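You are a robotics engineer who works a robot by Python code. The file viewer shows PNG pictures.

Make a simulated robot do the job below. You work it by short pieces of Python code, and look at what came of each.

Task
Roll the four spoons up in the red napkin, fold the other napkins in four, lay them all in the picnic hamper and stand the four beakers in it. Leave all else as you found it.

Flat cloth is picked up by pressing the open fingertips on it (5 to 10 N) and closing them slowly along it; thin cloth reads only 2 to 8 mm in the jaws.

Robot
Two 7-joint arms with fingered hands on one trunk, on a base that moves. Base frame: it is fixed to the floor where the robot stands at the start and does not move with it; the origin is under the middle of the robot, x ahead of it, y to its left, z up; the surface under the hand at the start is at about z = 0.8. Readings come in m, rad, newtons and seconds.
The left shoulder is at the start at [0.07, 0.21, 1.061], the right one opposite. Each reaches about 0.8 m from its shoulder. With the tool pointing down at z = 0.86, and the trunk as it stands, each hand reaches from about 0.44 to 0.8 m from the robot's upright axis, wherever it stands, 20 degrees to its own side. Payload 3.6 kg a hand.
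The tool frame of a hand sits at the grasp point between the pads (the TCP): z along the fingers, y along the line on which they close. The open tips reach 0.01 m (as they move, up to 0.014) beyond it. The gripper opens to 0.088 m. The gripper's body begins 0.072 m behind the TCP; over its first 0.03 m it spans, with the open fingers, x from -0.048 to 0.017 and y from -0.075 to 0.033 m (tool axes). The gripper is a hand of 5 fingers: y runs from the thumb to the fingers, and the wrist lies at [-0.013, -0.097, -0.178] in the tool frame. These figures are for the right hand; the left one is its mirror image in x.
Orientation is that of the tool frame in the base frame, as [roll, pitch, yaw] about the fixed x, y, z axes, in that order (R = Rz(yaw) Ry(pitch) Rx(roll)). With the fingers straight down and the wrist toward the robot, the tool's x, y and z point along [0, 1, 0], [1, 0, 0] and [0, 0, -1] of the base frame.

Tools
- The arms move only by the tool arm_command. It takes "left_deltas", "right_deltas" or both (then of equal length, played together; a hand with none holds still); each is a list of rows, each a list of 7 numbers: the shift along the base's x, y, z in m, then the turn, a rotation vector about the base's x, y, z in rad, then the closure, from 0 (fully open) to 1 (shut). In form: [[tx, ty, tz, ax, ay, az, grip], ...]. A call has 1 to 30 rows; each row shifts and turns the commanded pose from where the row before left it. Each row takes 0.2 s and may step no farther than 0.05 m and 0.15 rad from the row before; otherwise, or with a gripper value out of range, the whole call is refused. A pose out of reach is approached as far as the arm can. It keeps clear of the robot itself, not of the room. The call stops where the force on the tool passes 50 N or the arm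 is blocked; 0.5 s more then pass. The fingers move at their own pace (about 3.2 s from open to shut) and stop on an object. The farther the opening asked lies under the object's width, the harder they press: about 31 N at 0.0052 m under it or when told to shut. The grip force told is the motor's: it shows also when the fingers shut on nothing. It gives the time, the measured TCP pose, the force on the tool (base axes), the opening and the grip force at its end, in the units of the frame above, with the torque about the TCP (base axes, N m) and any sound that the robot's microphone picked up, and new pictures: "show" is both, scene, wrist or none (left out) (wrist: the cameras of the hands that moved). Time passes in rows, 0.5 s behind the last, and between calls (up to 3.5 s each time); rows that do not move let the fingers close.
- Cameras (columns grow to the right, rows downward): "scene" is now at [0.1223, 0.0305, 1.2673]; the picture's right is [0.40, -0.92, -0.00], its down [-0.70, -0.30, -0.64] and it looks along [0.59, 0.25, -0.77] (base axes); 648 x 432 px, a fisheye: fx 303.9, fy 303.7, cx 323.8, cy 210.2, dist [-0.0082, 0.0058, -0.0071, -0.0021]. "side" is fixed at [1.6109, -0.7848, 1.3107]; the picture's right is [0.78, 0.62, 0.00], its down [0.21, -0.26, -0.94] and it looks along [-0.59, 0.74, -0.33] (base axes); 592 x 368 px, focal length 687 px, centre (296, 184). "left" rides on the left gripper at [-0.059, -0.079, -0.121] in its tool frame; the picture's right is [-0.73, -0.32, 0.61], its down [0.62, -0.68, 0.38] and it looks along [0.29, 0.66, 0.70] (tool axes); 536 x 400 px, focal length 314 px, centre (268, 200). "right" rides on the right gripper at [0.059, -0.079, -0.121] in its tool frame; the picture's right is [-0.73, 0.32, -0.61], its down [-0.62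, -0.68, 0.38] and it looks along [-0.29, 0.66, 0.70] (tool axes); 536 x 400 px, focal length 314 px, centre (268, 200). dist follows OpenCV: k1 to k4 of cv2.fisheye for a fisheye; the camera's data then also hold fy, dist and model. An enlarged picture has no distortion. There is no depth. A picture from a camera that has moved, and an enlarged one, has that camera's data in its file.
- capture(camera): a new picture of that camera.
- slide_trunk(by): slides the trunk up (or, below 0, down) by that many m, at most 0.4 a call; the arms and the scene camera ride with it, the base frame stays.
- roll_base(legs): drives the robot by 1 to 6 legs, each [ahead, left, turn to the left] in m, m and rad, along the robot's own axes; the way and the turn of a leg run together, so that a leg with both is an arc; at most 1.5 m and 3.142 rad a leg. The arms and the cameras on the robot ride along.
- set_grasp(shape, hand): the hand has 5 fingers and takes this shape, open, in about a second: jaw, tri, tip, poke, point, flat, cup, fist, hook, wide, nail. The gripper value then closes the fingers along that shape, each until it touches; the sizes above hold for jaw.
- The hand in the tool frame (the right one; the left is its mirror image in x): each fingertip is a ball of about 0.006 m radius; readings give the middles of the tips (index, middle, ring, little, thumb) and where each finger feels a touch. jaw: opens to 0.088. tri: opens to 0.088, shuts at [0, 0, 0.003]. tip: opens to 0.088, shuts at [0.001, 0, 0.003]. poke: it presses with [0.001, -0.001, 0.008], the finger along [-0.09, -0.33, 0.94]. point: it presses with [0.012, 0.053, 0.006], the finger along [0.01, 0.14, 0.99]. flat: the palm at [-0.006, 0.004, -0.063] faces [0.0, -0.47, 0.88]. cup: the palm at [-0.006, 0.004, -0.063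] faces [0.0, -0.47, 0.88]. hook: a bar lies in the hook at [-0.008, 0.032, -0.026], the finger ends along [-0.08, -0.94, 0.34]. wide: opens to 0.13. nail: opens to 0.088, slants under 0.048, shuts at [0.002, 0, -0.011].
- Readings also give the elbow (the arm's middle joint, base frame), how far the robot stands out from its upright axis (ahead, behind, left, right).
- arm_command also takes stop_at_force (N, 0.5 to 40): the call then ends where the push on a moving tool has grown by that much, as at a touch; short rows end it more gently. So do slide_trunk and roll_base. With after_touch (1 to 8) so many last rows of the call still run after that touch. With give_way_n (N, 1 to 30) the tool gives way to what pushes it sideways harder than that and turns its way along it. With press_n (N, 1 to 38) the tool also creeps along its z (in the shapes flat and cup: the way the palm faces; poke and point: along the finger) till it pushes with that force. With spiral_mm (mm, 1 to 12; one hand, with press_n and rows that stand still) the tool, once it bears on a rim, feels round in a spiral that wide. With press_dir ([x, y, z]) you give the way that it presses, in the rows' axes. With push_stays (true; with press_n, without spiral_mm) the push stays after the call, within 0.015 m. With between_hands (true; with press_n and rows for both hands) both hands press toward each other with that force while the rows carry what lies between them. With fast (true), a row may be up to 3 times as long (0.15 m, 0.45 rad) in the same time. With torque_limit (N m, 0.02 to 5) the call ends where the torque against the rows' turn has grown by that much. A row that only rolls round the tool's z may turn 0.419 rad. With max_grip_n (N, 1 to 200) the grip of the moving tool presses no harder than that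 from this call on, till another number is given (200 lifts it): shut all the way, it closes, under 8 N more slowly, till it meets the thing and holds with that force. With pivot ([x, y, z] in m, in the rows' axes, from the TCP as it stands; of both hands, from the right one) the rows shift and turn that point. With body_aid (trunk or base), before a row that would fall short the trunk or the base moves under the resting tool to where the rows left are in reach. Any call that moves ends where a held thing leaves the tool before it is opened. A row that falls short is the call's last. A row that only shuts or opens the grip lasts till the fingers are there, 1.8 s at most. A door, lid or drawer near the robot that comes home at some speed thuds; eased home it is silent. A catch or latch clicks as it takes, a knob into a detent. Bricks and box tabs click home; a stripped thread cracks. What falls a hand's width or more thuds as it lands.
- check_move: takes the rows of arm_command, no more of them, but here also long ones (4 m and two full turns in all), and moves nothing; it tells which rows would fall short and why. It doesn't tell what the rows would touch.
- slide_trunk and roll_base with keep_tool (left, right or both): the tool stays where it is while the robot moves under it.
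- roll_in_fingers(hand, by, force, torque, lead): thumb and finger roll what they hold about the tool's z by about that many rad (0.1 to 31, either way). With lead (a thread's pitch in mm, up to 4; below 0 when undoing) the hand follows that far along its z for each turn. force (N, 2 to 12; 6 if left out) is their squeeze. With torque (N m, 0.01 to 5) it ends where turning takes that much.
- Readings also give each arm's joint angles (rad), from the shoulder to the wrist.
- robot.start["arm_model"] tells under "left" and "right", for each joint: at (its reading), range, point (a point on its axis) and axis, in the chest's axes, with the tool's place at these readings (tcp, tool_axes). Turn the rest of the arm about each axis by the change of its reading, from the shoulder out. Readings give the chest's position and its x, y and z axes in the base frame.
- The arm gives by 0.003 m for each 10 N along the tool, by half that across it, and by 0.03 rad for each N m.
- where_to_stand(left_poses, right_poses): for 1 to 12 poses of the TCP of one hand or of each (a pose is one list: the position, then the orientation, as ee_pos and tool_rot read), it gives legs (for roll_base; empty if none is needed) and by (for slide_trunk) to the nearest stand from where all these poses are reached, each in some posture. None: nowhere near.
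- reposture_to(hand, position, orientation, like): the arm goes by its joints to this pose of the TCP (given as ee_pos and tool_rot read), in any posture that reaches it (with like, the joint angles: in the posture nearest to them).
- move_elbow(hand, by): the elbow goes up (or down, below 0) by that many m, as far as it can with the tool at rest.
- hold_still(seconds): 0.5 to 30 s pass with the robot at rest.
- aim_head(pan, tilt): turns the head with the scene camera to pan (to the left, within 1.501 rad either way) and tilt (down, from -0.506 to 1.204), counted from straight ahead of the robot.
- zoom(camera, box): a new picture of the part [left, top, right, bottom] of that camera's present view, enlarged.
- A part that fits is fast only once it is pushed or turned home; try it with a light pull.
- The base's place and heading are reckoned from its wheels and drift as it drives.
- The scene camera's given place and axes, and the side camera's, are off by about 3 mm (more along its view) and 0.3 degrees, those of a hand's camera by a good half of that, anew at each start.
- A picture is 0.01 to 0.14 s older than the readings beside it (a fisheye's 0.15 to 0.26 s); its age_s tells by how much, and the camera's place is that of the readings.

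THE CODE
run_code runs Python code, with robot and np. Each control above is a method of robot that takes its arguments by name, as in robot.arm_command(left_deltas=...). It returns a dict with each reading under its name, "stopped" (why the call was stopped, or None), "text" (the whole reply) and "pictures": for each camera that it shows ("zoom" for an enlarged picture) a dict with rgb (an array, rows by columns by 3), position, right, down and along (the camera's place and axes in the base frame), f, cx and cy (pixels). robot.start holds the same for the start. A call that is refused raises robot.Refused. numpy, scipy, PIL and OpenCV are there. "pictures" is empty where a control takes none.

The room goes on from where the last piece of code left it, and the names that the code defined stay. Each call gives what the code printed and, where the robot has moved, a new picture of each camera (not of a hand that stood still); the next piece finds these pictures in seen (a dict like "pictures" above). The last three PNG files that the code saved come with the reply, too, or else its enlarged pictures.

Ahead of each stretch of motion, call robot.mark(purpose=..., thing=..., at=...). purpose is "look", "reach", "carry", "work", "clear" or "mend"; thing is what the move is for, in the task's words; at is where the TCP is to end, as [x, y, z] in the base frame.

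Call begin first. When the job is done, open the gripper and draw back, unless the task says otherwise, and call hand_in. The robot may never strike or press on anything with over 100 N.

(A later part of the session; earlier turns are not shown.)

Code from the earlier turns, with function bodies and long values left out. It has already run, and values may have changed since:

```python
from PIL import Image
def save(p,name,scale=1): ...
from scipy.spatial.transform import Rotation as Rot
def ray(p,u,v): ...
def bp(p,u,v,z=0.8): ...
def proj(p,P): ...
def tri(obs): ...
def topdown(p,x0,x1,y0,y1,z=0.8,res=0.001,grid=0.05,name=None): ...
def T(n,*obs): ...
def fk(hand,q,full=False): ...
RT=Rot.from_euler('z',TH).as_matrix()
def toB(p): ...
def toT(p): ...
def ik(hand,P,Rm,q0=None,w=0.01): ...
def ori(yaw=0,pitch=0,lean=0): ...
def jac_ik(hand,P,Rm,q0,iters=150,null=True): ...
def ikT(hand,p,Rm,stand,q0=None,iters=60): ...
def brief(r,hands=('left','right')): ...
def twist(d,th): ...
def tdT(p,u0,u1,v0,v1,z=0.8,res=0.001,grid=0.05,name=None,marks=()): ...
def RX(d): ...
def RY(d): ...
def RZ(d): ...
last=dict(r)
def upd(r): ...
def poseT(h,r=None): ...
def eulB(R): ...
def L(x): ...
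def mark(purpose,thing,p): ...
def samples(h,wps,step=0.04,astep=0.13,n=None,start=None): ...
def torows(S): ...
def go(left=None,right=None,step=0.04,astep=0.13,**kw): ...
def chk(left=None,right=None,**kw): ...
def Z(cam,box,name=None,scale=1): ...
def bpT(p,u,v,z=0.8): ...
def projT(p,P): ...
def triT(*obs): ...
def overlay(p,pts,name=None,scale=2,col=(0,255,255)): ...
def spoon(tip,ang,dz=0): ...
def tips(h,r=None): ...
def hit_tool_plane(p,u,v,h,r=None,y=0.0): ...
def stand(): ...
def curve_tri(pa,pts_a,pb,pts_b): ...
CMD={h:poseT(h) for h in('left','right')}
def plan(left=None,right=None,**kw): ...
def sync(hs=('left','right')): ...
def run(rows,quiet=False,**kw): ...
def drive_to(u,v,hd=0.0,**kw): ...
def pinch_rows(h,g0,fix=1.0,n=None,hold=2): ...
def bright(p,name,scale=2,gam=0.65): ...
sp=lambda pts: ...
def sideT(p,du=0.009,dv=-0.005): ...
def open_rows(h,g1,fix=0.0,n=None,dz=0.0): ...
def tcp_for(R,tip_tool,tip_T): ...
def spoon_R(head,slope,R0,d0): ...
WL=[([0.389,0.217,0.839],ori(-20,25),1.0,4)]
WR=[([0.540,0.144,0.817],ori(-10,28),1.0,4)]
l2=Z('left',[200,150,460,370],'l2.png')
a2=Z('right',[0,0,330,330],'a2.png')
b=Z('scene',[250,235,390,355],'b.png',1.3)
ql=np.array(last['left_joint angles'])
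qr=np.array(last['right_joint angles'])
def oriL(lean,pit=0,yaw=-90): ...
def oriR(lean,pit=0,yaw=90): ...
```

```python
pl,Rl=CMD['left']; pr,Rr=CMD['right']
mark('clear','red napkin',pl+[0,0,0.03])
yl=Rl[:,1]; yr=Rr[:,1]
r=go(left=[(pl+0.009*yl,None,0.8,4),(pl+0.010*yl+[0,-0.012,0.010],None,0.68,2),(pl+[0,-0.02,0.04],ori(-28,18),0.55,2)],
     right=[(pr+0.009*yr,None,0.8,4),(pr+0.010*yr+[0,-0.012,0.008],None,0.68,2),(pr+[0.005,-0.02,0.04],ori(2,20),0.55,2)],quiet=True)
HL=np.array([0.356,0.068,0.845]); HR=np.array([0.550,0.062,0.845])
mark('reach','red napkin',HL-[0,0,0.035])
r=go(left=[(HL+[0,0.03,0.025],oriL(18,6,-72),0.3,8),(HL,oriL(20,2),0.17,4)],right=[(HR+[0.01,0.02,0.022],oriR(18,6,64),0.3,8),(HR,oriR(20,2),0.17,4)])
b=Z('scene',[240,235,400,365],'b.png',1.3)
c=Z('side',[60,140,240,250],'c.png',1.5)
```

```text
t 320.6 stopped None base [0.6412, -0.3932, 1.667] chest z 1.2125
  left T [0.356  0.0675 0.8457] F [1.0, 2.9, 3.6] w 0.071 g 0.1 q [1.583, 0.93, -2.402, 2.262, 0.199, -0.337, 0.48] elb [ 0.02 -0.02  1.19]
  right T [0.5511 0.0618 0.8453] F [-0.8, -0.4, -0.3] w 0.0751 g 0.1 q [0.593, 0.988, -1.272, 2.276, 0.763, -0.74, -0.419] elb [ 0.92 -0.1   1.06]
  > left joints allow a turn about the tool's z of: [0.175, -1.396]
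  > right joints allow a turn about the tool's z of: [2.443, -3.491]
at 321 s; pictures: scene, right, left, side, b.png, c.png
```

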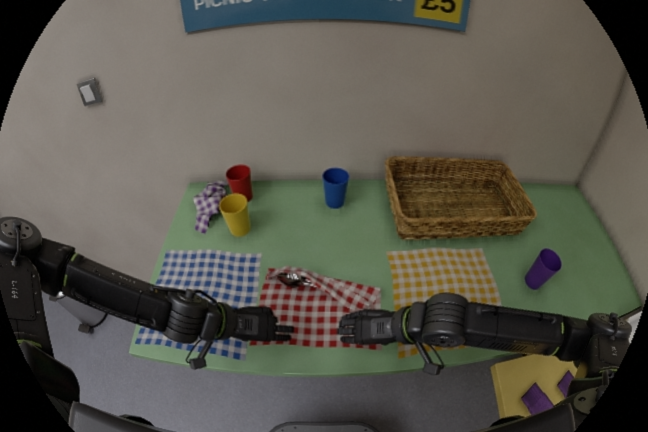

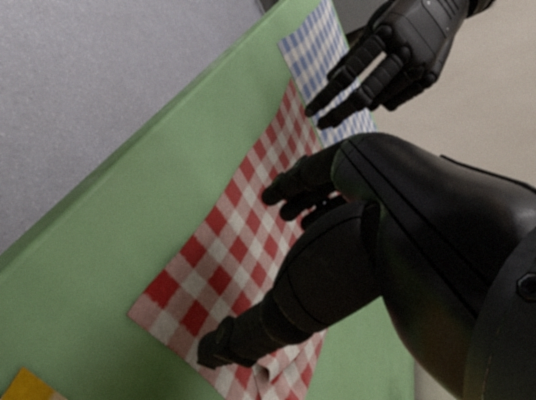

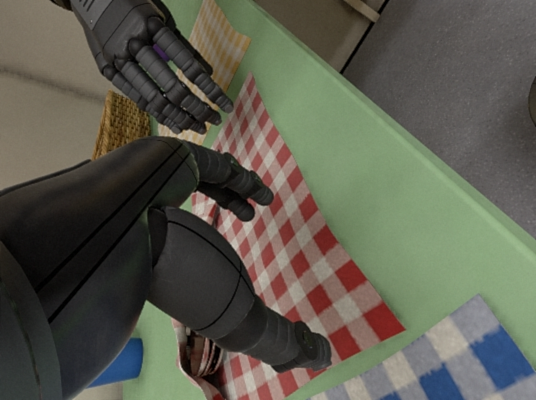

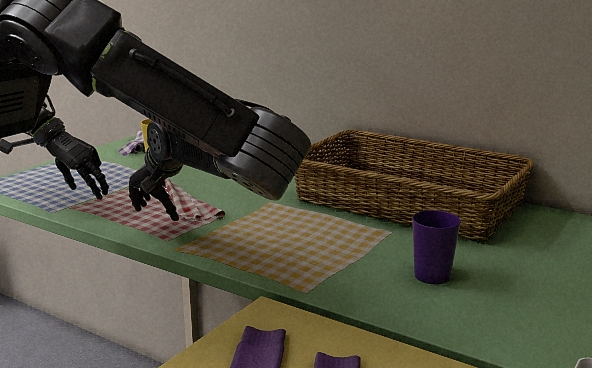

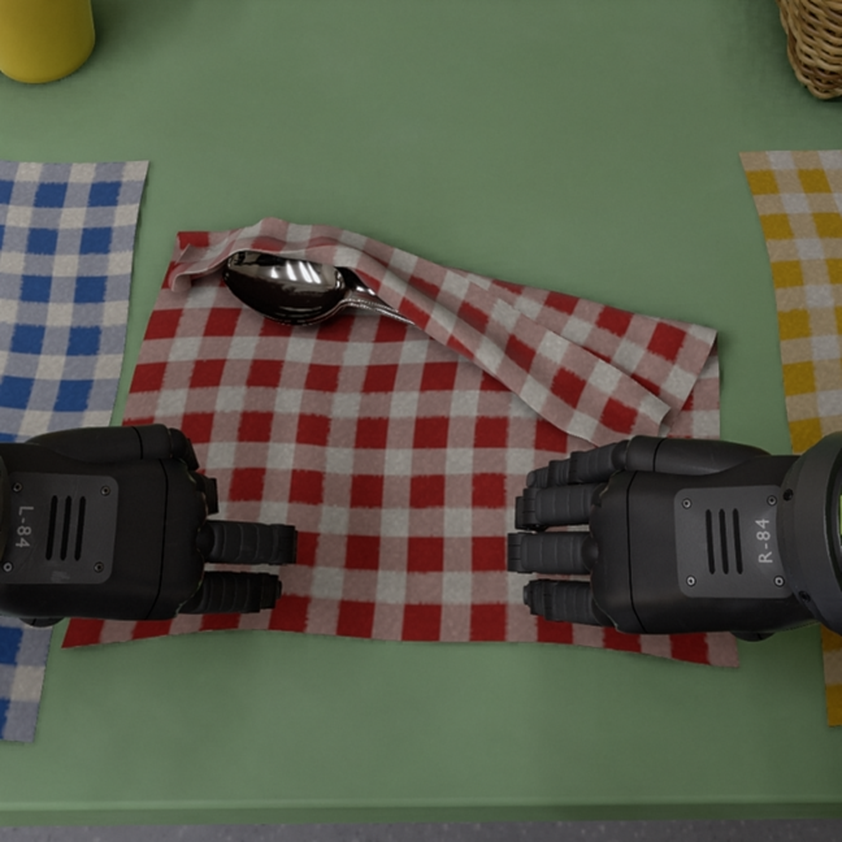

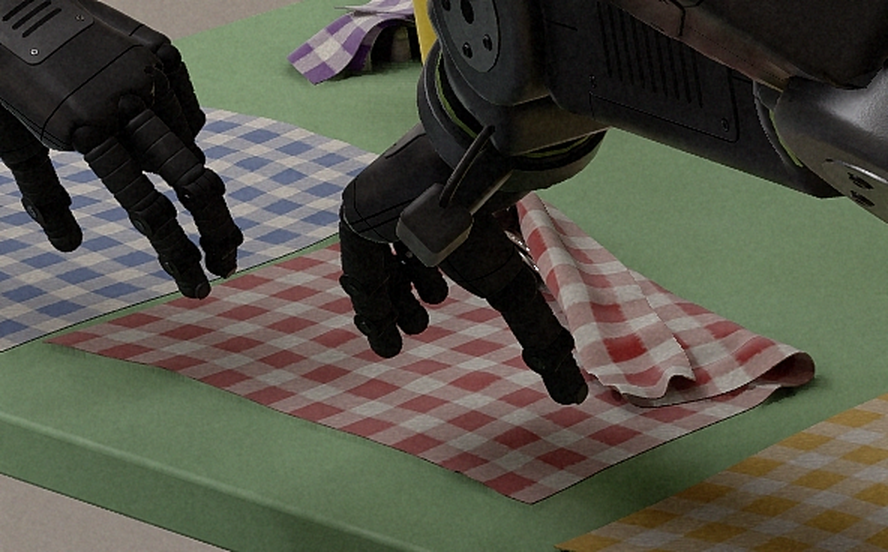

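```python
l=robot.capture(camera='left')['pictures']['left']; a=robot.capture(camera='right')['pictures']['right']
t1=tdT(b,0.28,0.63,0.02,0.29,z=0.802,res=0.0004,name='td.png')
t2=tdT(l,0.28,0.63,0.0,0.12,z=0.802,res=0.0004); t3=tdT(a,0.28,0.63,0.0,0.12,z=0.802,res=0.0004)
Image.fromarray(np.vstack([t2,t3])).save('td2.png')
print(tips('left')); print(tips('right')); print(poseT('left')[0],poseT('right')[0])
```

```text
[[0.3981 0.0614 0.8411]
 [0.3979 0.0758 0.847 ]
 [0.3486 0.0712 0.8967]
 [0.3482 0.0781 0.9041]
 [0.3129 0.0687 0.8427]]
[[0.5086 0.0584 0.8416]
 [0.5082 0.0714 0.8464]
 [0.5078 0.0834 0.8548]
 [0.509  0.0916 0.8706]
 [0.5936 0.0636 0.8416]]
[0.356  0.0675 0.8457] [0.5511 0.0618 0.8453]
at 321 s; pictures: td.png, td2.png
```

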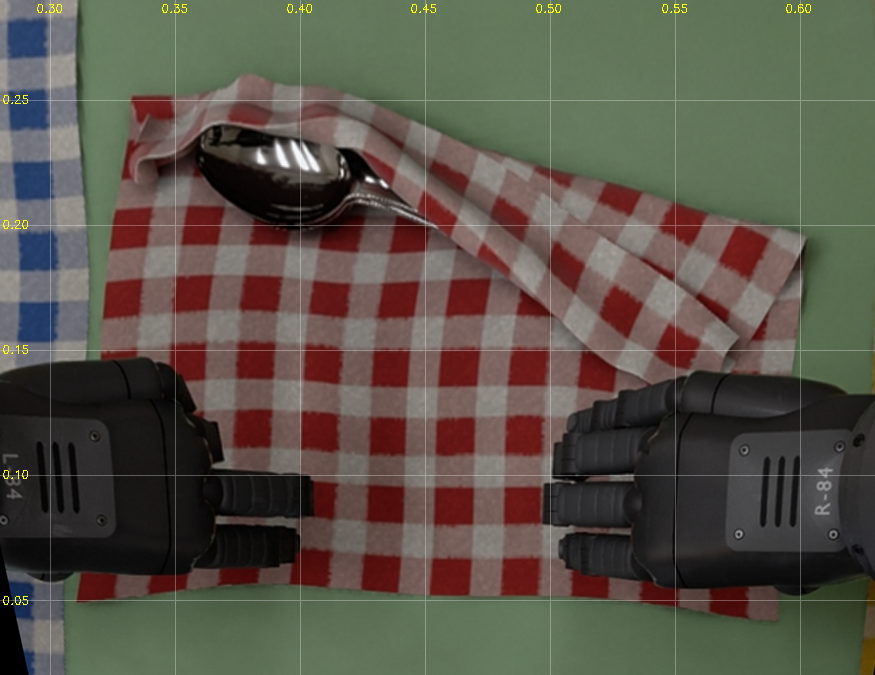

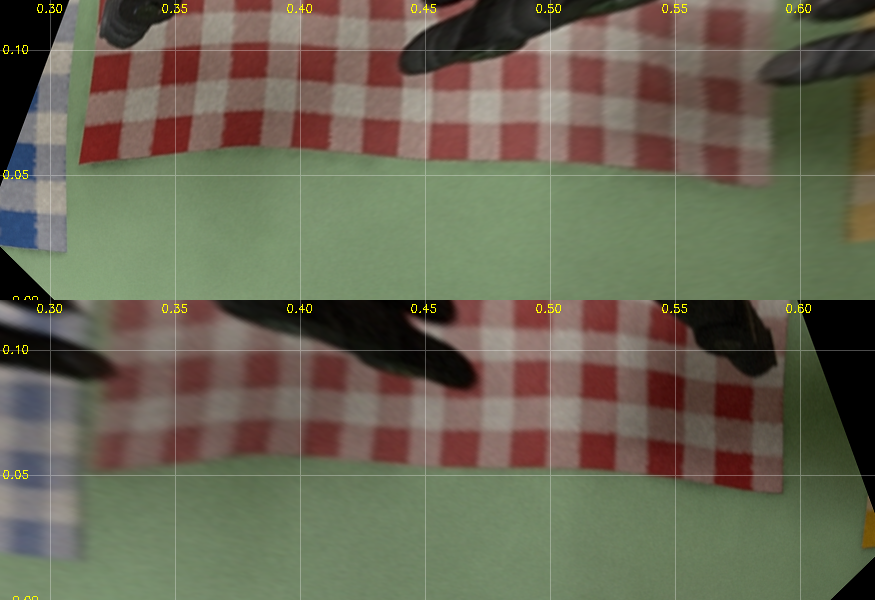

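```python
PL=np.array([0.362,0.0725,0.8086]); RL=oriL(20,3,-86); PR=np.array([0.5445,0.0625,0.8086]); RR=oriR(20,2,84.5)
mark('reach','red napkin',PL)
f0=(last['left_contact_force'],last['right_contact_force'])
r=go(left=[(PL+[0,0,0.009],RL,0.17,3),(PL,RL,0.17,4)],right=[(PR+[0,0,0.009],RR,0.17,3),(PR,RR,0.17,4)])
print(f0); print(tips('left')); print(tips('right'))
rows={'left_deltas':pinch_rows('left',0.17,1),'right_deltas':pinch_rows('right',0.17,1)}
print(robot.check_move(**rows)['text'])
```

```text
t 322.7 stopped None base [0.6412, -0.3932, 1.667] chest z 1.2127
  left T [0.363  0.0708 0.8115] F [3.3, 0.9, 11.7] w 0.0734 g 0.1 q [1.339, 0.937, -2.234, 2.164, 0.068, -0.351, 0.539] elb [ 0.02 -0.03  1.15]
  right T [0.5453 0.0621 0.811 ] F [-1.1, -1.1, 4.5] w 0.074 g 0.1 q [0.469, 0.932, -1.246, 2.194, 0.586, -0.675, -0.309] elb [ 0.91 -0.12  1.03]
  > left_touch: [-, -, -, -, [-0.0008, -0.0491, 0.0083]]
  > right_touch: [-, -, -, -, [0.0011, -0.0502, 0.0079]]
  > left joints allow a turn about the tool's z of: [0.349, -2.443]
  > right joints allow a turn about the tool's z of: [1.92, -3.491]
([1.0, 2.9, 3.6], [-0.8, -0.4, -0.3])
[[0.4056 0.0674 0.8084]
 [0.4043 0.0817 0.8144]
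 [0.3536 0.0737 0.8622]
 [0.3525 0.0805 0.8697]
 [0.3205 0.0705 0.8061]]
[[0.5026 0.0626 0.8085]
 [0.5036 0.0756 0.8134]
 [0.5046 0.0875 0.8218]
 [0.5069 0.0956 0.8375]
 [0.5894 0.061  0.8074]]
every row is in reach
left fingertips at the last pose, as now bent (base frame): [[0.578, -0.04, 0.807], [0.576, -0.027, 0.812], [0.525, -0.039, 0.859], [0.524, -0.032, 0.867], [0.493, -0.045, 0.803]]
right fingertips at the last pose, as now bent (base frame): [[0.604, -0.042, 0.806], [0.604, -0.029, 0.812], [0.604, -0.017, 0.82], [0.606, -0.009, 0.836], [0.691, -0.036, 0.805]]
at 323 s; pictures: scene, right, left, side
```

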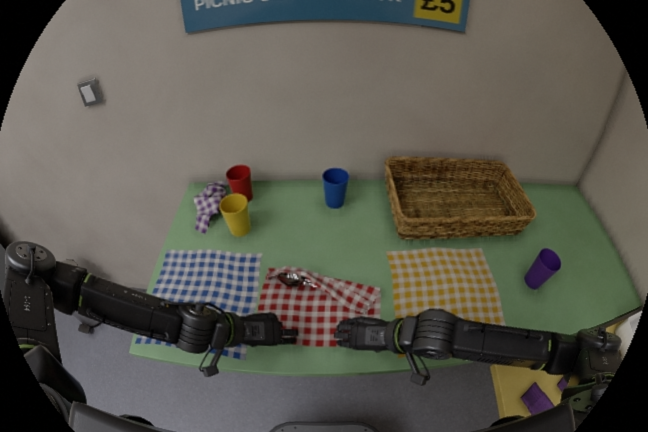

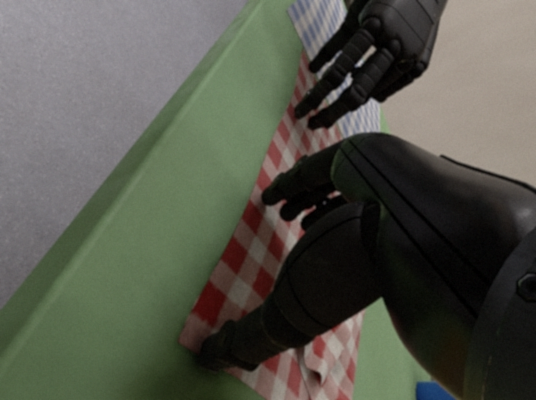

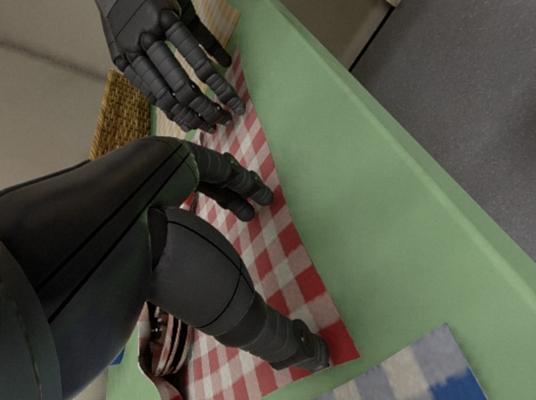

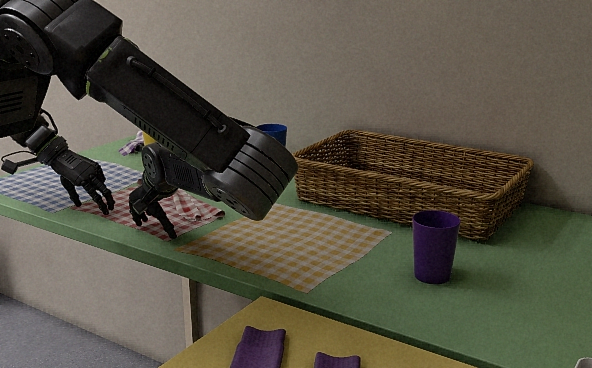

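```python
PL=np.array([0.362,0.074,0.8088]); RL=oriL(20,0.6,-86); PR=np.array([0.5440,0.0628,0.8084]); RR=oriR(20,0.3,84.5)
r=go(left=[(PL,RL,0.17,2)],right=[(PR,RR,0.17,2)])
print(tips('left')); print(tips('right'))
```

```text
t 323.6 stopped None base [0.6412, -0.3931, 1.667] chest z 1.2125
  left T [0.3629 0.0729 0.8103] F [1.6, 2.0, 8.8] w 0.0721 g 0.0 q [1.372, 0.904, -2.262, 2.171, 0.115, -0.398, 0.534] elb [ 0.03 -0.02  1.15]
  right T [0.5448 0.0635 0.8102] F [-0.3, 0.1, 2.9] w 0.0737 g 0.0 q [0.469, 0.916, -1.243, 2.199, 0.564, -0.721, -0.293] elb [ 0.91 -0.11  1.03]
  > left_touch: [-, -, -, -, [-0.0034, -0.049, 0.0083]]
  > right_touch: [-, -, -, -, [0.0028, -0.0489, 0.0078]]
  > left joints allow a turn about the tool's z of: [0.349, -2.443]
  > right joints allow a turn about the tool's z of: [2.094, -3.491]
[[0.4053 0.0698 0.8055]
 [0.4041 0.0842 0.8114]
 [0.3555 0.0762 0.8613]
 [0.3546 0.083  0.8687]
 [0.3197 0.071  0.8055]]
[[0.5022 0.0645 0.8066]
 [0.5032 0.0774 0.8115]
 [0.5041 0.0894 0.8199]
 [0.5061 0.0974 0.8357]
 [0.5891 0.0603 0.8064]]
at 324 s; pictures: scene, side
```

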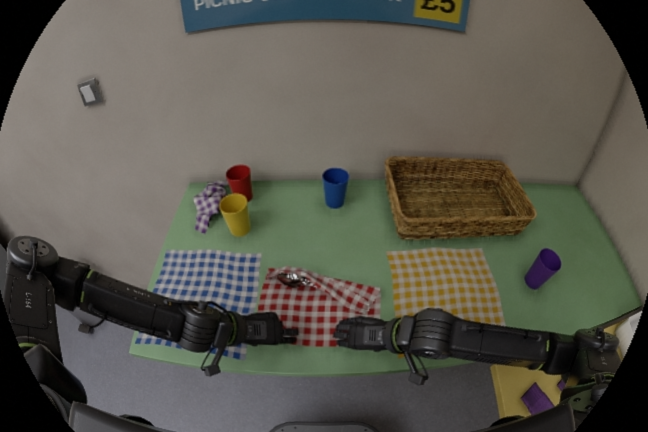

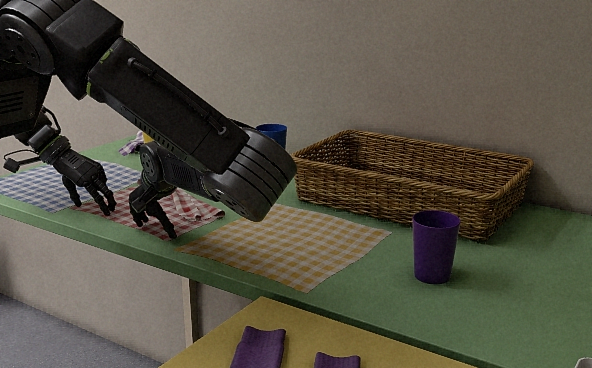

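```python
def pre_rows(h,dpit,g,n=3):
    ax=-CMD[h][1][:,0]   # pitch axis
    return [L(np.r_[0,0,0,RT@ax*np.radians(dpit)/n,g]) for i in range(n)]
print(Rot.from_matrix(oriL(20,1.6,-86)@oriL(20,0.6,-86).T).as_rotvec(), -CMD['left'][1][:,0])
mark('reach','red napkin',[0.3985,0.076,0.809])
rows={'left_deltas':pre_rows('left',-1.0,0.17)+pinch_rows('left',0.17,1),'right_deltas':pre_rows('right',-1.0,0.17)+pinch_rows('right',0.17,1)}
r=run(rows,press_n=9,press_dir=[0,0,-1],max_grip_n=9)
c=Z('side',[60,160,240,260],'c.png',1.5)
```

```text
[ 0.0012 -0.0164 -0.006 ] [ 0.0698 -0.9374 -0.3412]
t 328.7 stopped None base [0.6412, -0.3931, 1.667] chest z 1.2126
  left T [0.398  0.0745 0.8111] F [0.8, 3.1, 7.9] w 0.0067 g 9.4 q [1.332, 0.792, -2.201, 2.162, 0.145, -0.506, 0.567] elb [0.06 0.   1.14]
  right T [0.508  0.0664 0.8104] F [-1.6, 0.1, 9.6] w 0.0081 g 9.1 q [0.475, 0.785, -1.244, 2.168, 0.503, -0.819, -0.257] elb [ 0.88 -0.1   1.01]
  > left_touch: [[-0.0074, 0.0051, 0.0053], -, -, -, -]
  > right_touch: [[0.0077, 0.0062, 0.0088], -, -, -, -]
  > left joints allow a turn about the tool's z of: [0.524, -2.269]
  > right joints allow a turn about the tool's z of: [1.92, -3.491]
at 329 s; pictures: scene, right, left, side, c.png
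```

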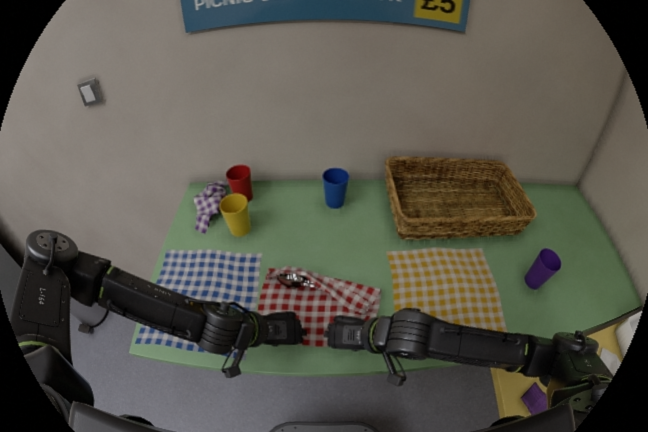

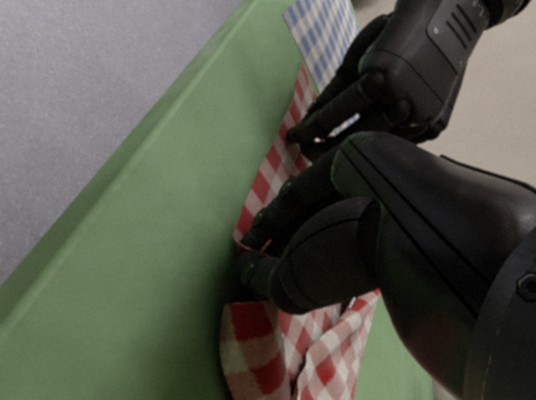

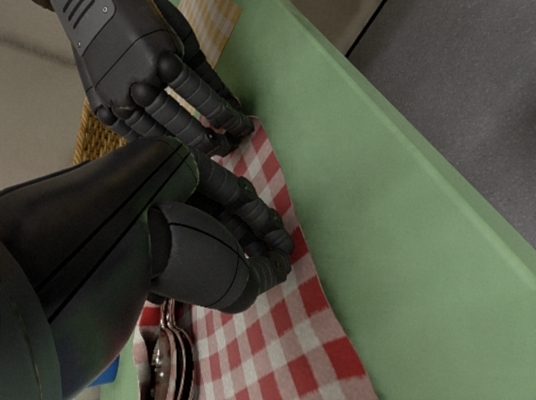

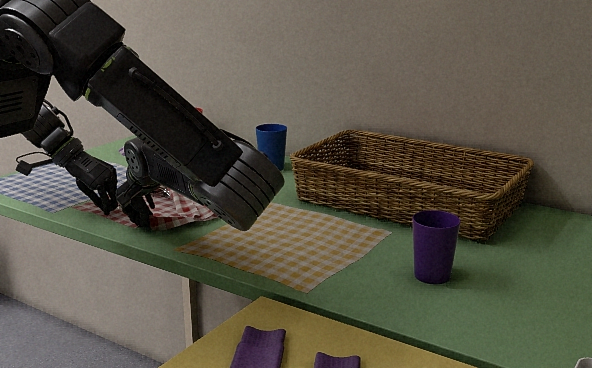

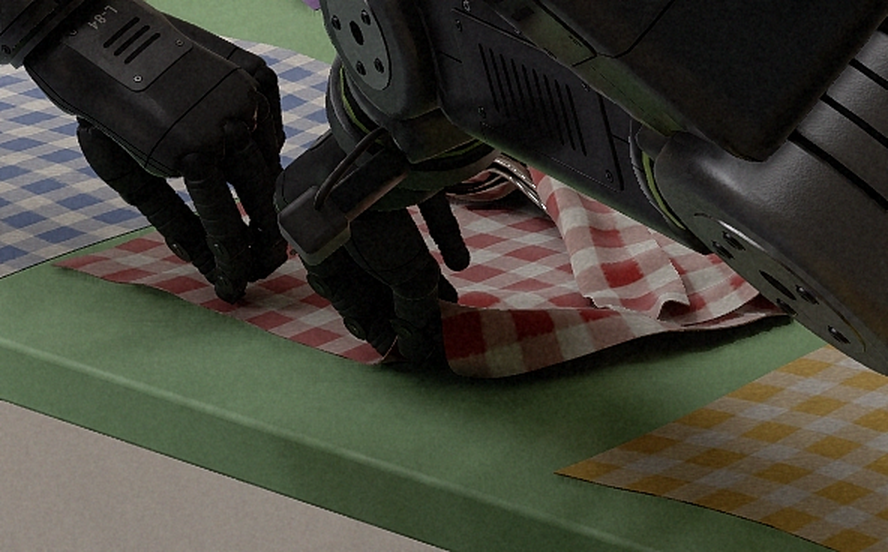

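```python
a2=Z('right',[190,190,370,400],'a2.png'); bright(a2,'a2.png',1.6,0.55)
l2=Z('left',[180,80,380,330],'l2.png'); bright(l2,'l2.png',1.6,0.55)
c=Z('side',[115,195,195,240],'c.png'); bright(c,'c.png',1.5,0.6)
for h in ('left','right'):
    p,R=poseT(h); print(tips(h)); print((tips(h)-p)@R)
```

```text
[[0.4043 0.0694 0.8071]
 [0.4023 0.0817 0.8126]
 [0.3922 0.076  0.8709]
 [0.3918 0.0833 0.8773]
 [0.397  0.0732 0.8114]]
[[-0.0066  0.0058  0.002 ]
 [ 0.0069  0.0048  0.001 ]
 [ 0.0221 -0.0043 -0.0557]
 [ 0.0312 -0.0041 -0.0592]
 [-0.0011 -0.0011 -0.0007]]
[[0.5009 0.0629 0.8075]
 [0.502  0.0758 0.8112]
 [0.5043 0.089  0.8183]
 [0.5048 0.0971 0.8324]
 [0.5122 0.0661 0.8094]]
[[ 0.005   0.0067  0.0015]
 [-0.0084  0.0069  0.0025]
 [-0.0234  0.0061  0.0004]
 [-0.0359  0.0069 -0.0101]
 [ 0.0002 -0.0042  0.0008]]
at 332 s; pictures: a2.png, l2.png, c.png
```

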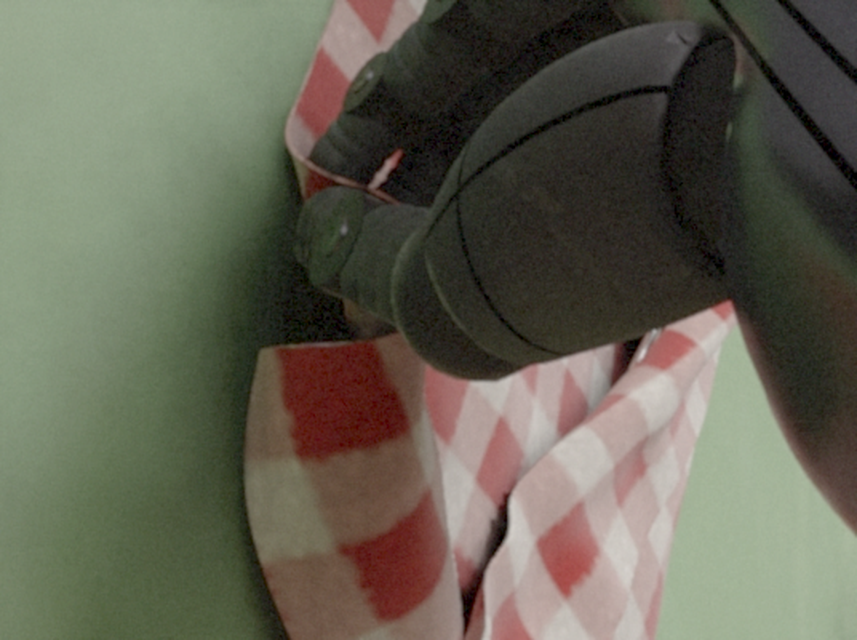

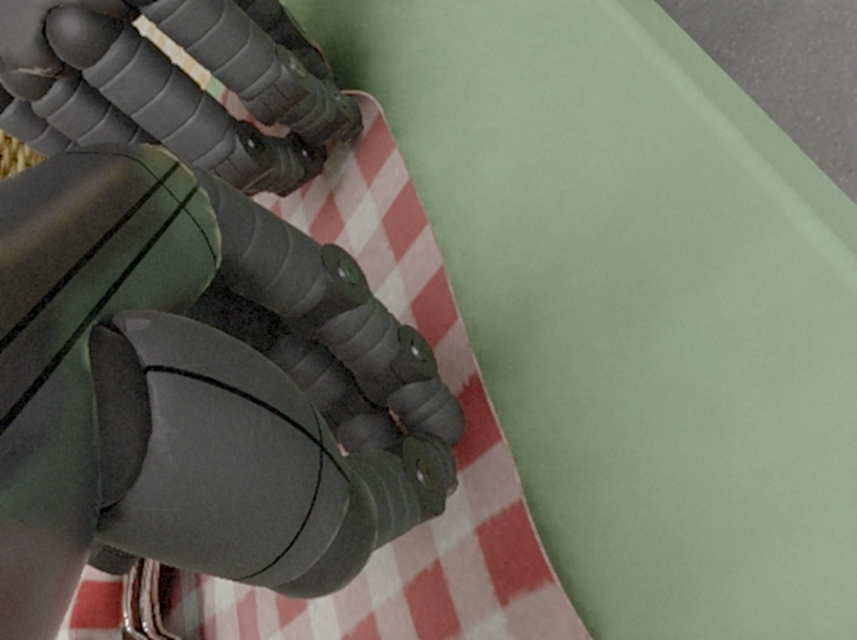

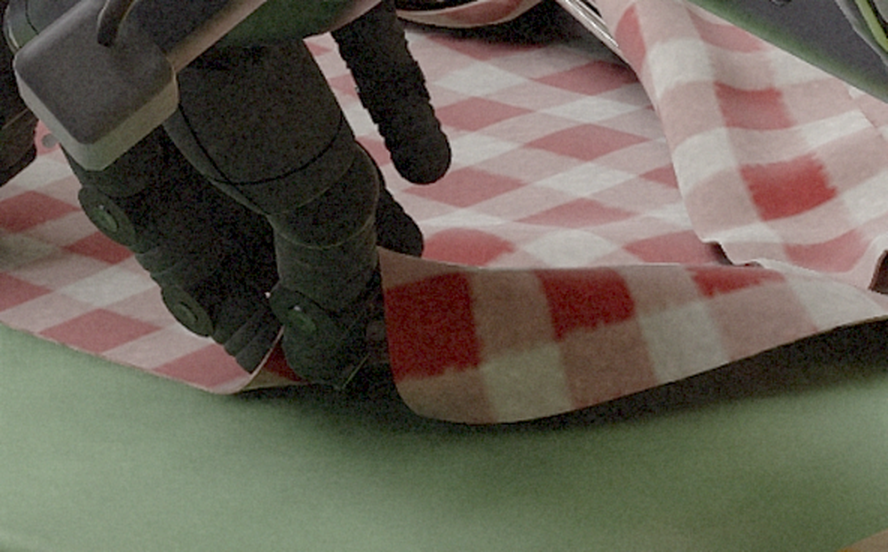

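```python
PL=np.array([0.3625,0.0745,0.8082]); RL=oriL(3,1.0,-86)
pl,Rl=CMD['left']
mark('mend','red napkin',PL)
r=go(left=[(pl+[-0.003,0,0.007],oriL(17,0,-86),0.93,2),(PL+[0,0,0.009],RL,0.17,10),(PL,RL,0.17,4)])
print(tips('left'))
```

```text
t 335.8 stopped None base [0.6412, -0.3932, 1.667] chest z 1.2127
  left T [0.3629 0.0744 0.8093] F [0.7, 1.4, 11.5] w 0.0718 g 0.0 q [1.656, 0.679, -2.539, 2.028, 0.559, -0.091, 0.538] elb [0.08 0.03 1.21]
  > right_touch: [[0.0088, 0.0075, 0.0085], -, -, -, -]
  > left joints allow a turn about the tool's z of: [0.0, -1.396]
[[0.4052 0.07   0.8062]
 [0.4048 0.0841 0.8074]
 [0.3543 0.0925 0.8567]
 [0.3535 0.1014 0.8628]
 [0.3191 0.071  0.8065]]
at 336 s; pictures: scene, left, side
```

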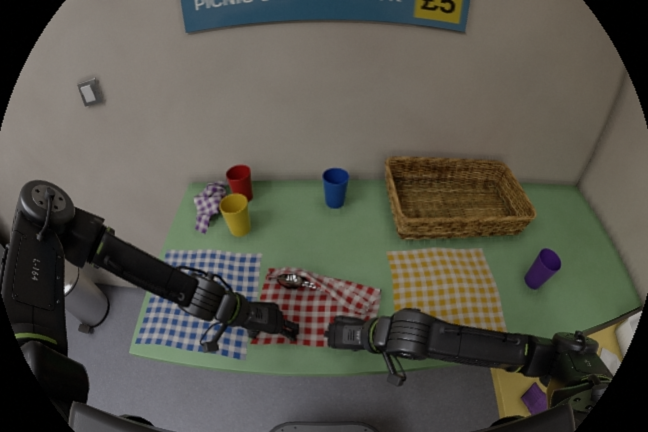

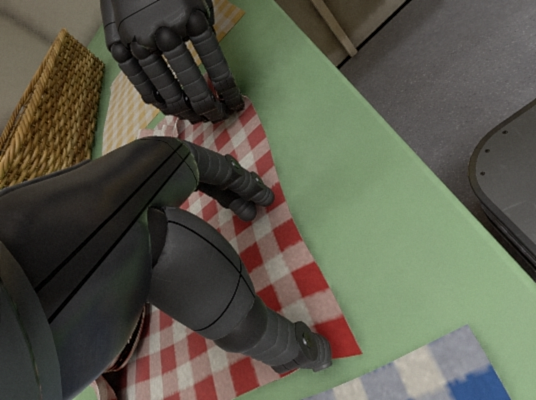

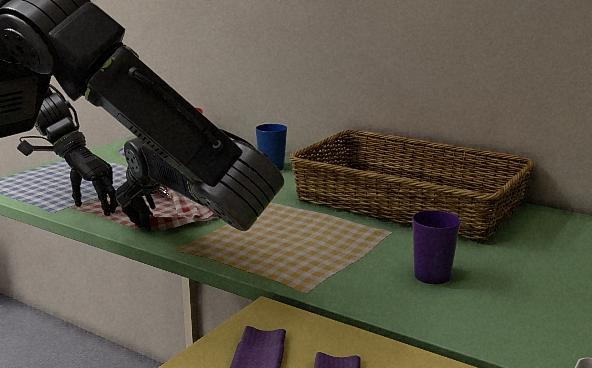

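```python
def pinch_rows2(h,g0,fix,dpit=0,n=None,hold=2):
    rows=pinch_rows(h,g0,fix,n,hold); n=len(rows)-hold; ax=RT@(-CMD[h][1][:,0])*np.radians(dpit)/n
    for i in range(n): rows[i][3:6]=L(ax)
    return rows
mark('reach','red napkin',[0.399,0.077,0.809])
r=run({'left_deltas':pinch_rows2('left',0.17,1,3)},press_n=11,press_dir=[0,0,-1],max_grip_n=9)
c=Z('side',[60,170,180,250],'c.png'); bright(c,'c.png',1.5,0.6)
```

```text
t 340.2 stopped None base [0.6412, -0.3931, 1.667] chest z 1.2126
  left T [0.3992 0.0764 0.8087] F [-0.2, 3.1, 14.4] w 0.0086 g 9.4 q [1.566, 0.648, -2.428, 1.998, 0.555, -0.11, 0.552] elb [0.09 0.04 1.19]
  > left_touch: [-, -, -, -, [-0.0028, -0.0056, 0.0079]]
  > right_touch: [[0.0078, 0.0068, 0.0085], -, -, -, -]
  > left joints allow a turn about the tool's z of: [0.175, -1.396]
at 340 s; pictures: scene, left, side, c.png
```

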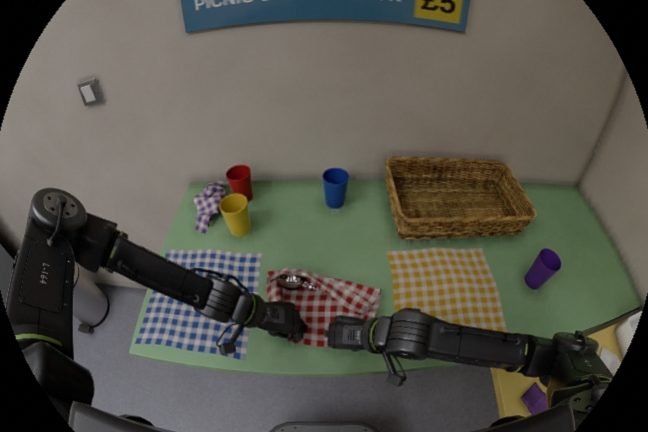

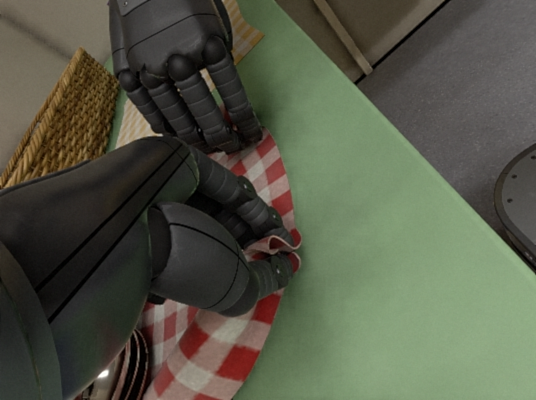

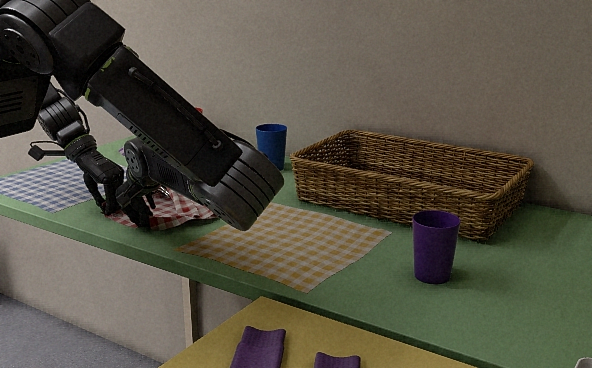

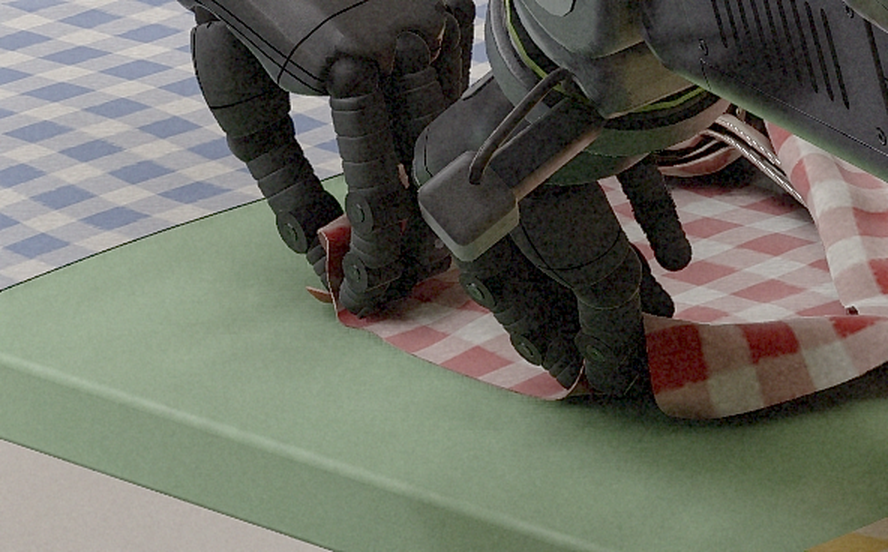

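```python
b=Z('scene',[240,235,400,365],'b.png',1.3)
t1=tdT(b,0.28,0.63,0.02,0.29,z=0.802,res=0.0004,name='td.png')
WL=[([0.400,0.085,0.842],oriL(5,6,-87),1.0,3),([0.403,0.125,0.888],oriL(3,8,-88),1.0,4),([0.408,0.18,0.905],oriL(0,8,-88),1.0,4),([0.413,0.235,0.888],oriL(-4,8,-88),1.0,4),([0.416,0.268,0.858],oriL(-7,6,-88),1.0,4)]
WR=[([0.510,0.072,0.838],oriR(17,4,84),1.0,3),([0.514,0.104,0.872],oriR(10,8,82),1.0,4),([0.519,0.15,0.882],oriR(0,10,80),1.0,4),([0.523,0.193,0.866],oriR(-12,10,78),1.0,4),([0.524,0.220,0.842],oriR(-22,10,76),1.0,4)]
rows=plan(WL,WR); print(len(rows['left_deltas'])); print(robot.check_move(**rows)['text'])
```

```text
19
every row is in reach
left fingertips at the last pose, as now bent (base frame): [[0.544, 0.15, 0.854], [0.541, 0.162, 0.853], [0.522, 0.181, 0.906], [0.52, 0.191, 0.909], [0.531, 0.154, 0.854]]
right fingertips at the last pose, as now bent (base frame): [[0.64, 0.113, 0.838], [0.643, 0.125, 0.833], [0.648, 0.138, 0.829], [0.65, 0.153, 0.834], [0.651, 0.115, 0.836]]
at 340 s; pictures: scene, side, b.png, td.png
```

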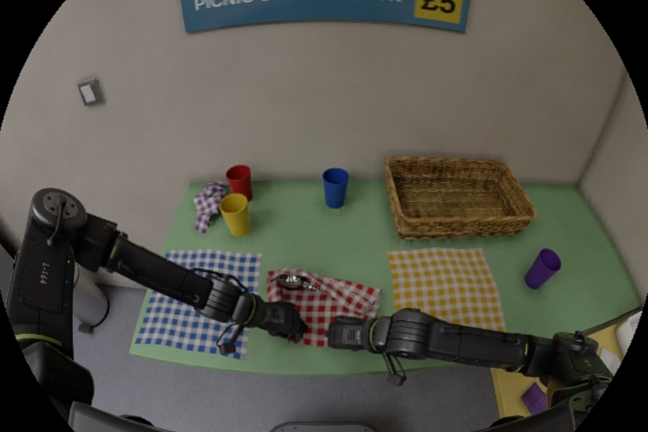

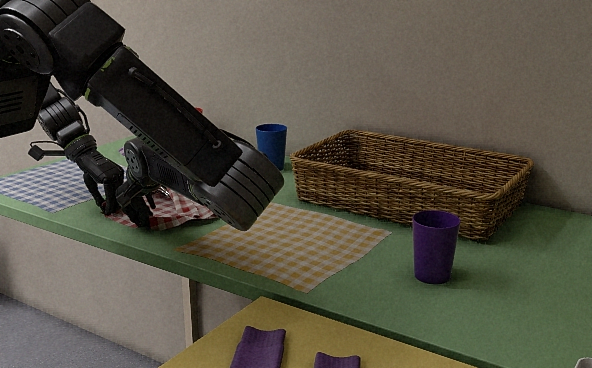

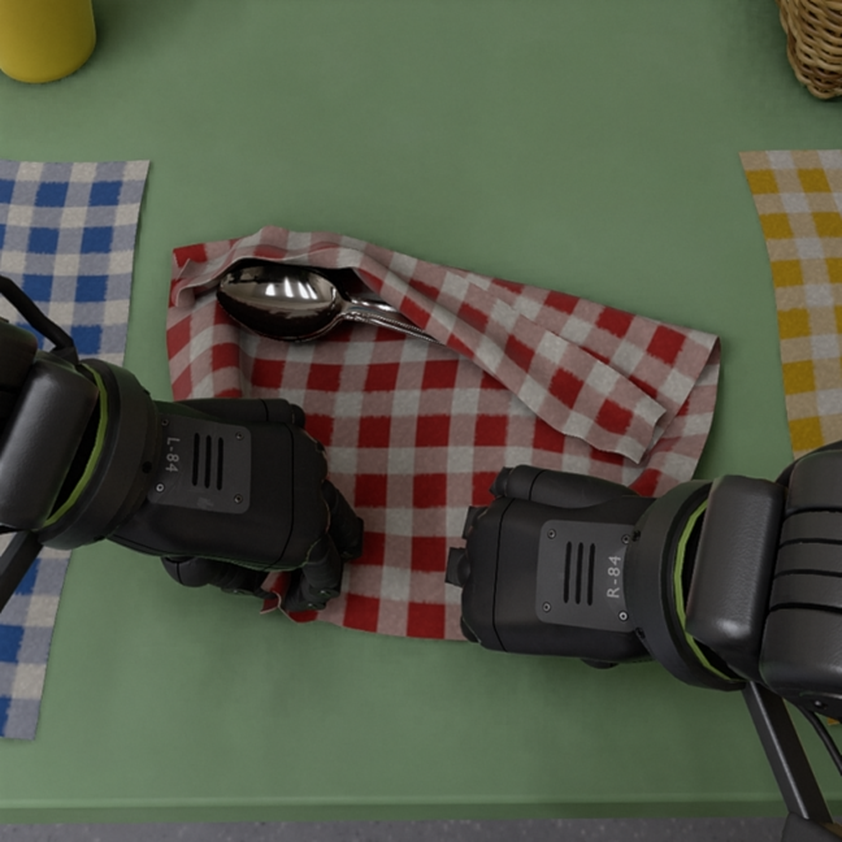

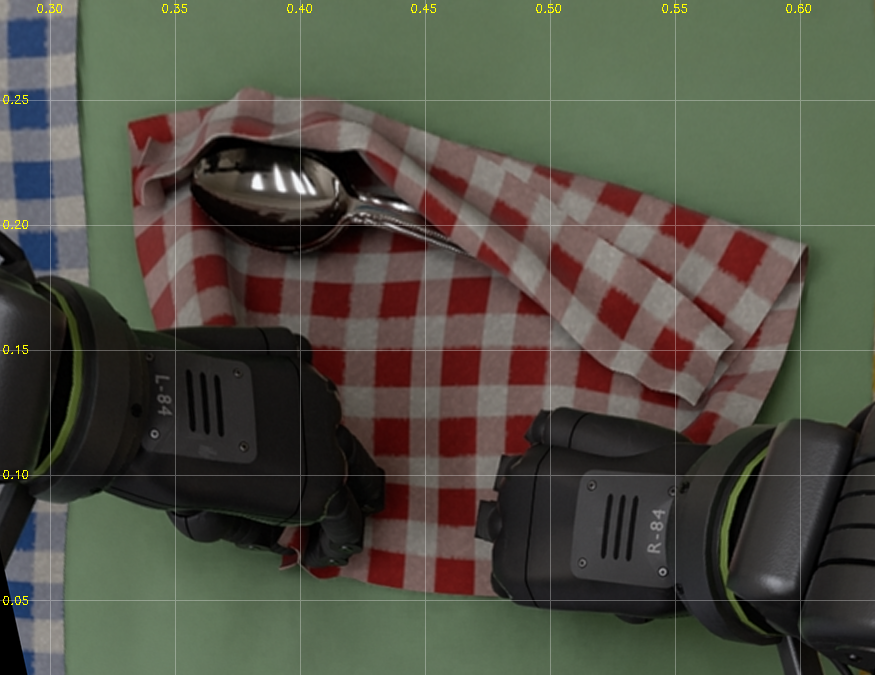

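```python
WL[-1]=([0.414,0.262,0.857],oriL(-7,6,-88),1.0,4); WL[-2]=([0.411,0.232,0.886],oriL(-4,8,-88),1.0,4)
WR[-1]=([0.523,0.222,0.843],oriR(-22,10,76),1.0,4)
mark('work','red napkin',WL[-1][0])
r=go(left=WL,right=WR)
b=Z('scene',[240,215,400,345],'b.png',1.3)
c=Z('side',[100,130,250,230],'c.png'); bright(c,'c.png',1.5,0.7)
```

```text
t 345.0 stopped None base [0.6412, -0.3932, 1.667] chest z 1.2127
  left T [0.4143 0.2624 0.8537] F [0.7, 1.1, 4.3] w 0.0051 g 8.6 q [1.555, 0.328, -2.309, 1.093, -0.173, 0.759, 1.567] elb [0.18 0.08 1.19]
  right T [0.5243 0.2221 0.8384] F [0.0, 0.7, -0.6] w 0.0008 g 3.7 q [0.908, 0.478, -1.133, 1.194, 1.766, -1.134, -0.768] elb [0.8  0.01 1.05]
  > left joints allow a turn about the tool's z of: [0.524, -0.698]
  > right joints allow a turn about the tool's z of: [2.793, -0.524]
at 345 s; pictures: scene, right, left, side, b.png, c.png
```

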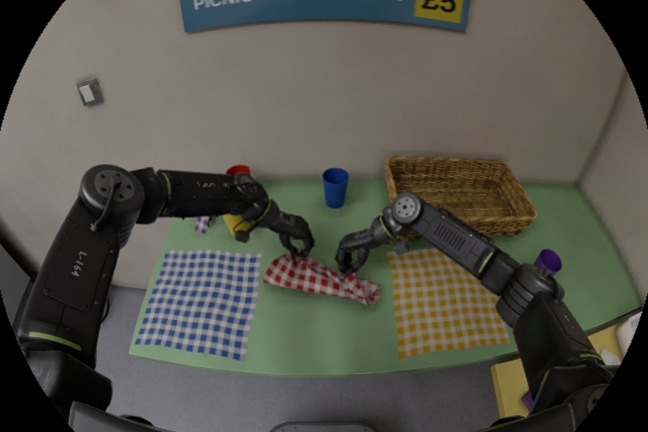

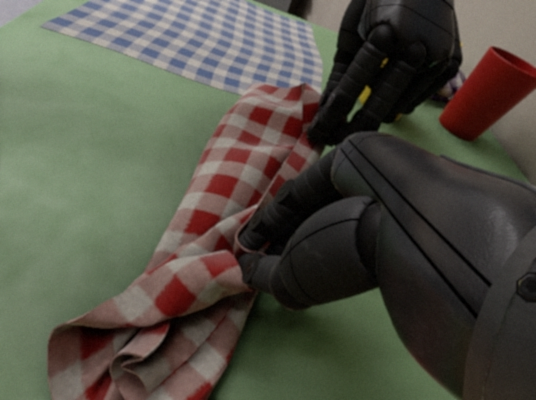

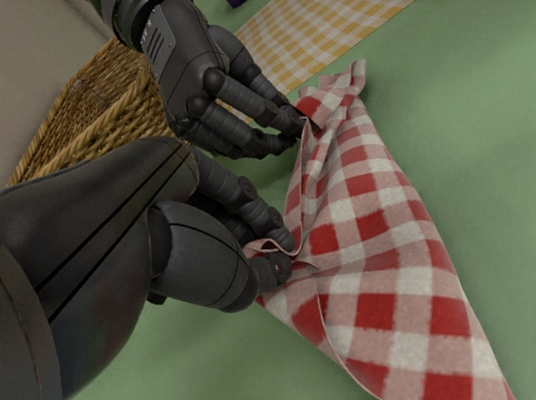

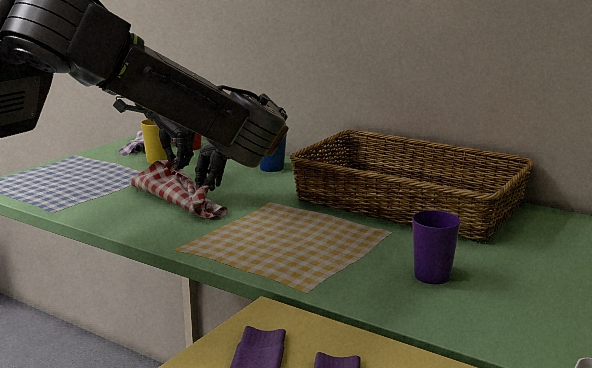

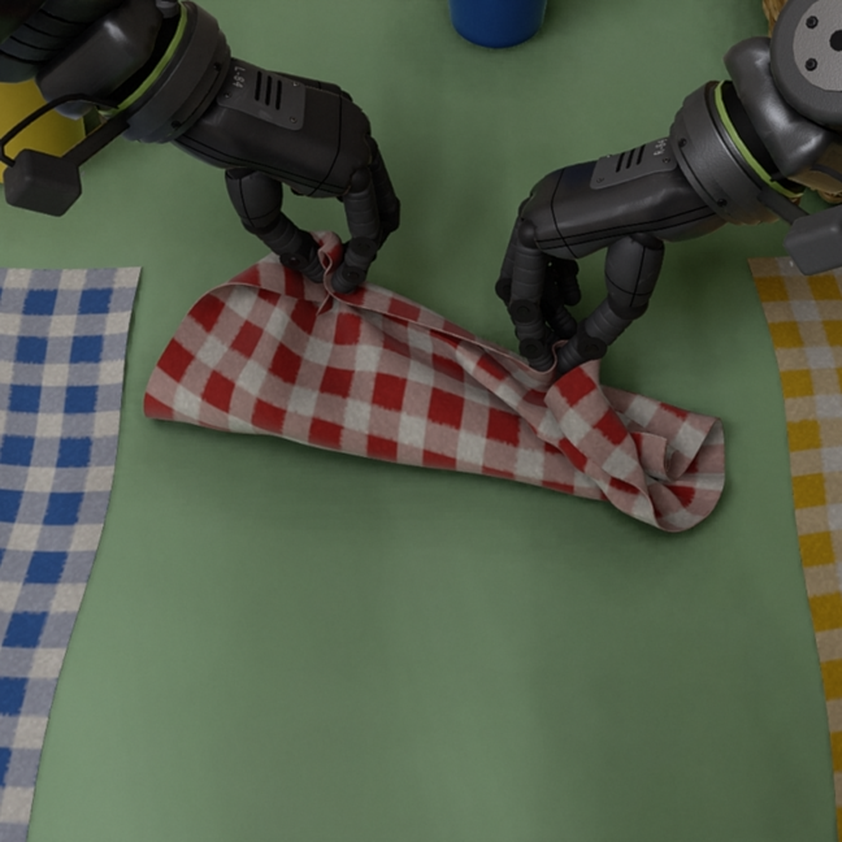

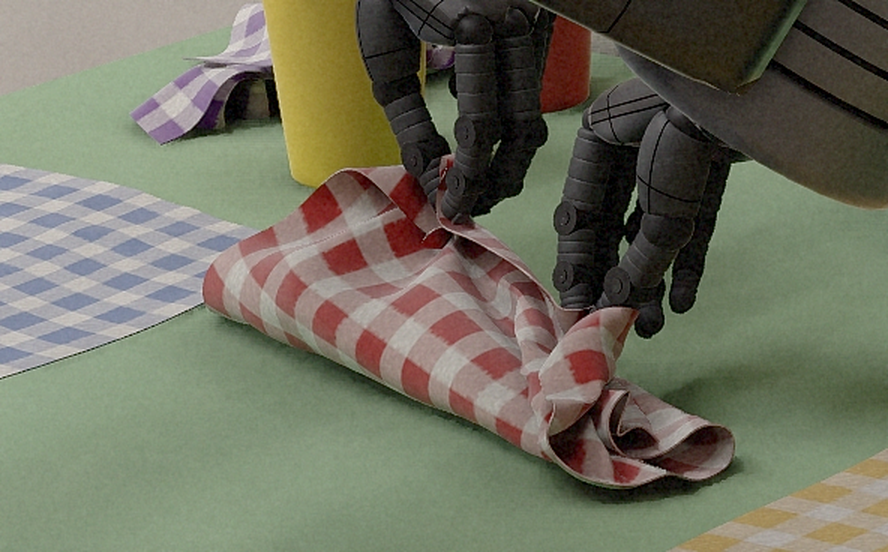

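```python
t1=tdT(b,0.28,0.63,0.08,0.33,z=0.815,res=0.0004,name='td.png')
a2=Z('right',[20,60,340,400],'a2.png'); bright(a2,'a2.png',1.6,0.6)
l2=Z('left',[220,40,536,400],'l2.png'); bright(l2,'l2.png',1.6,0.7)
```

```text
at 345 s; pictures: td.png, a2.png, l2.png
```

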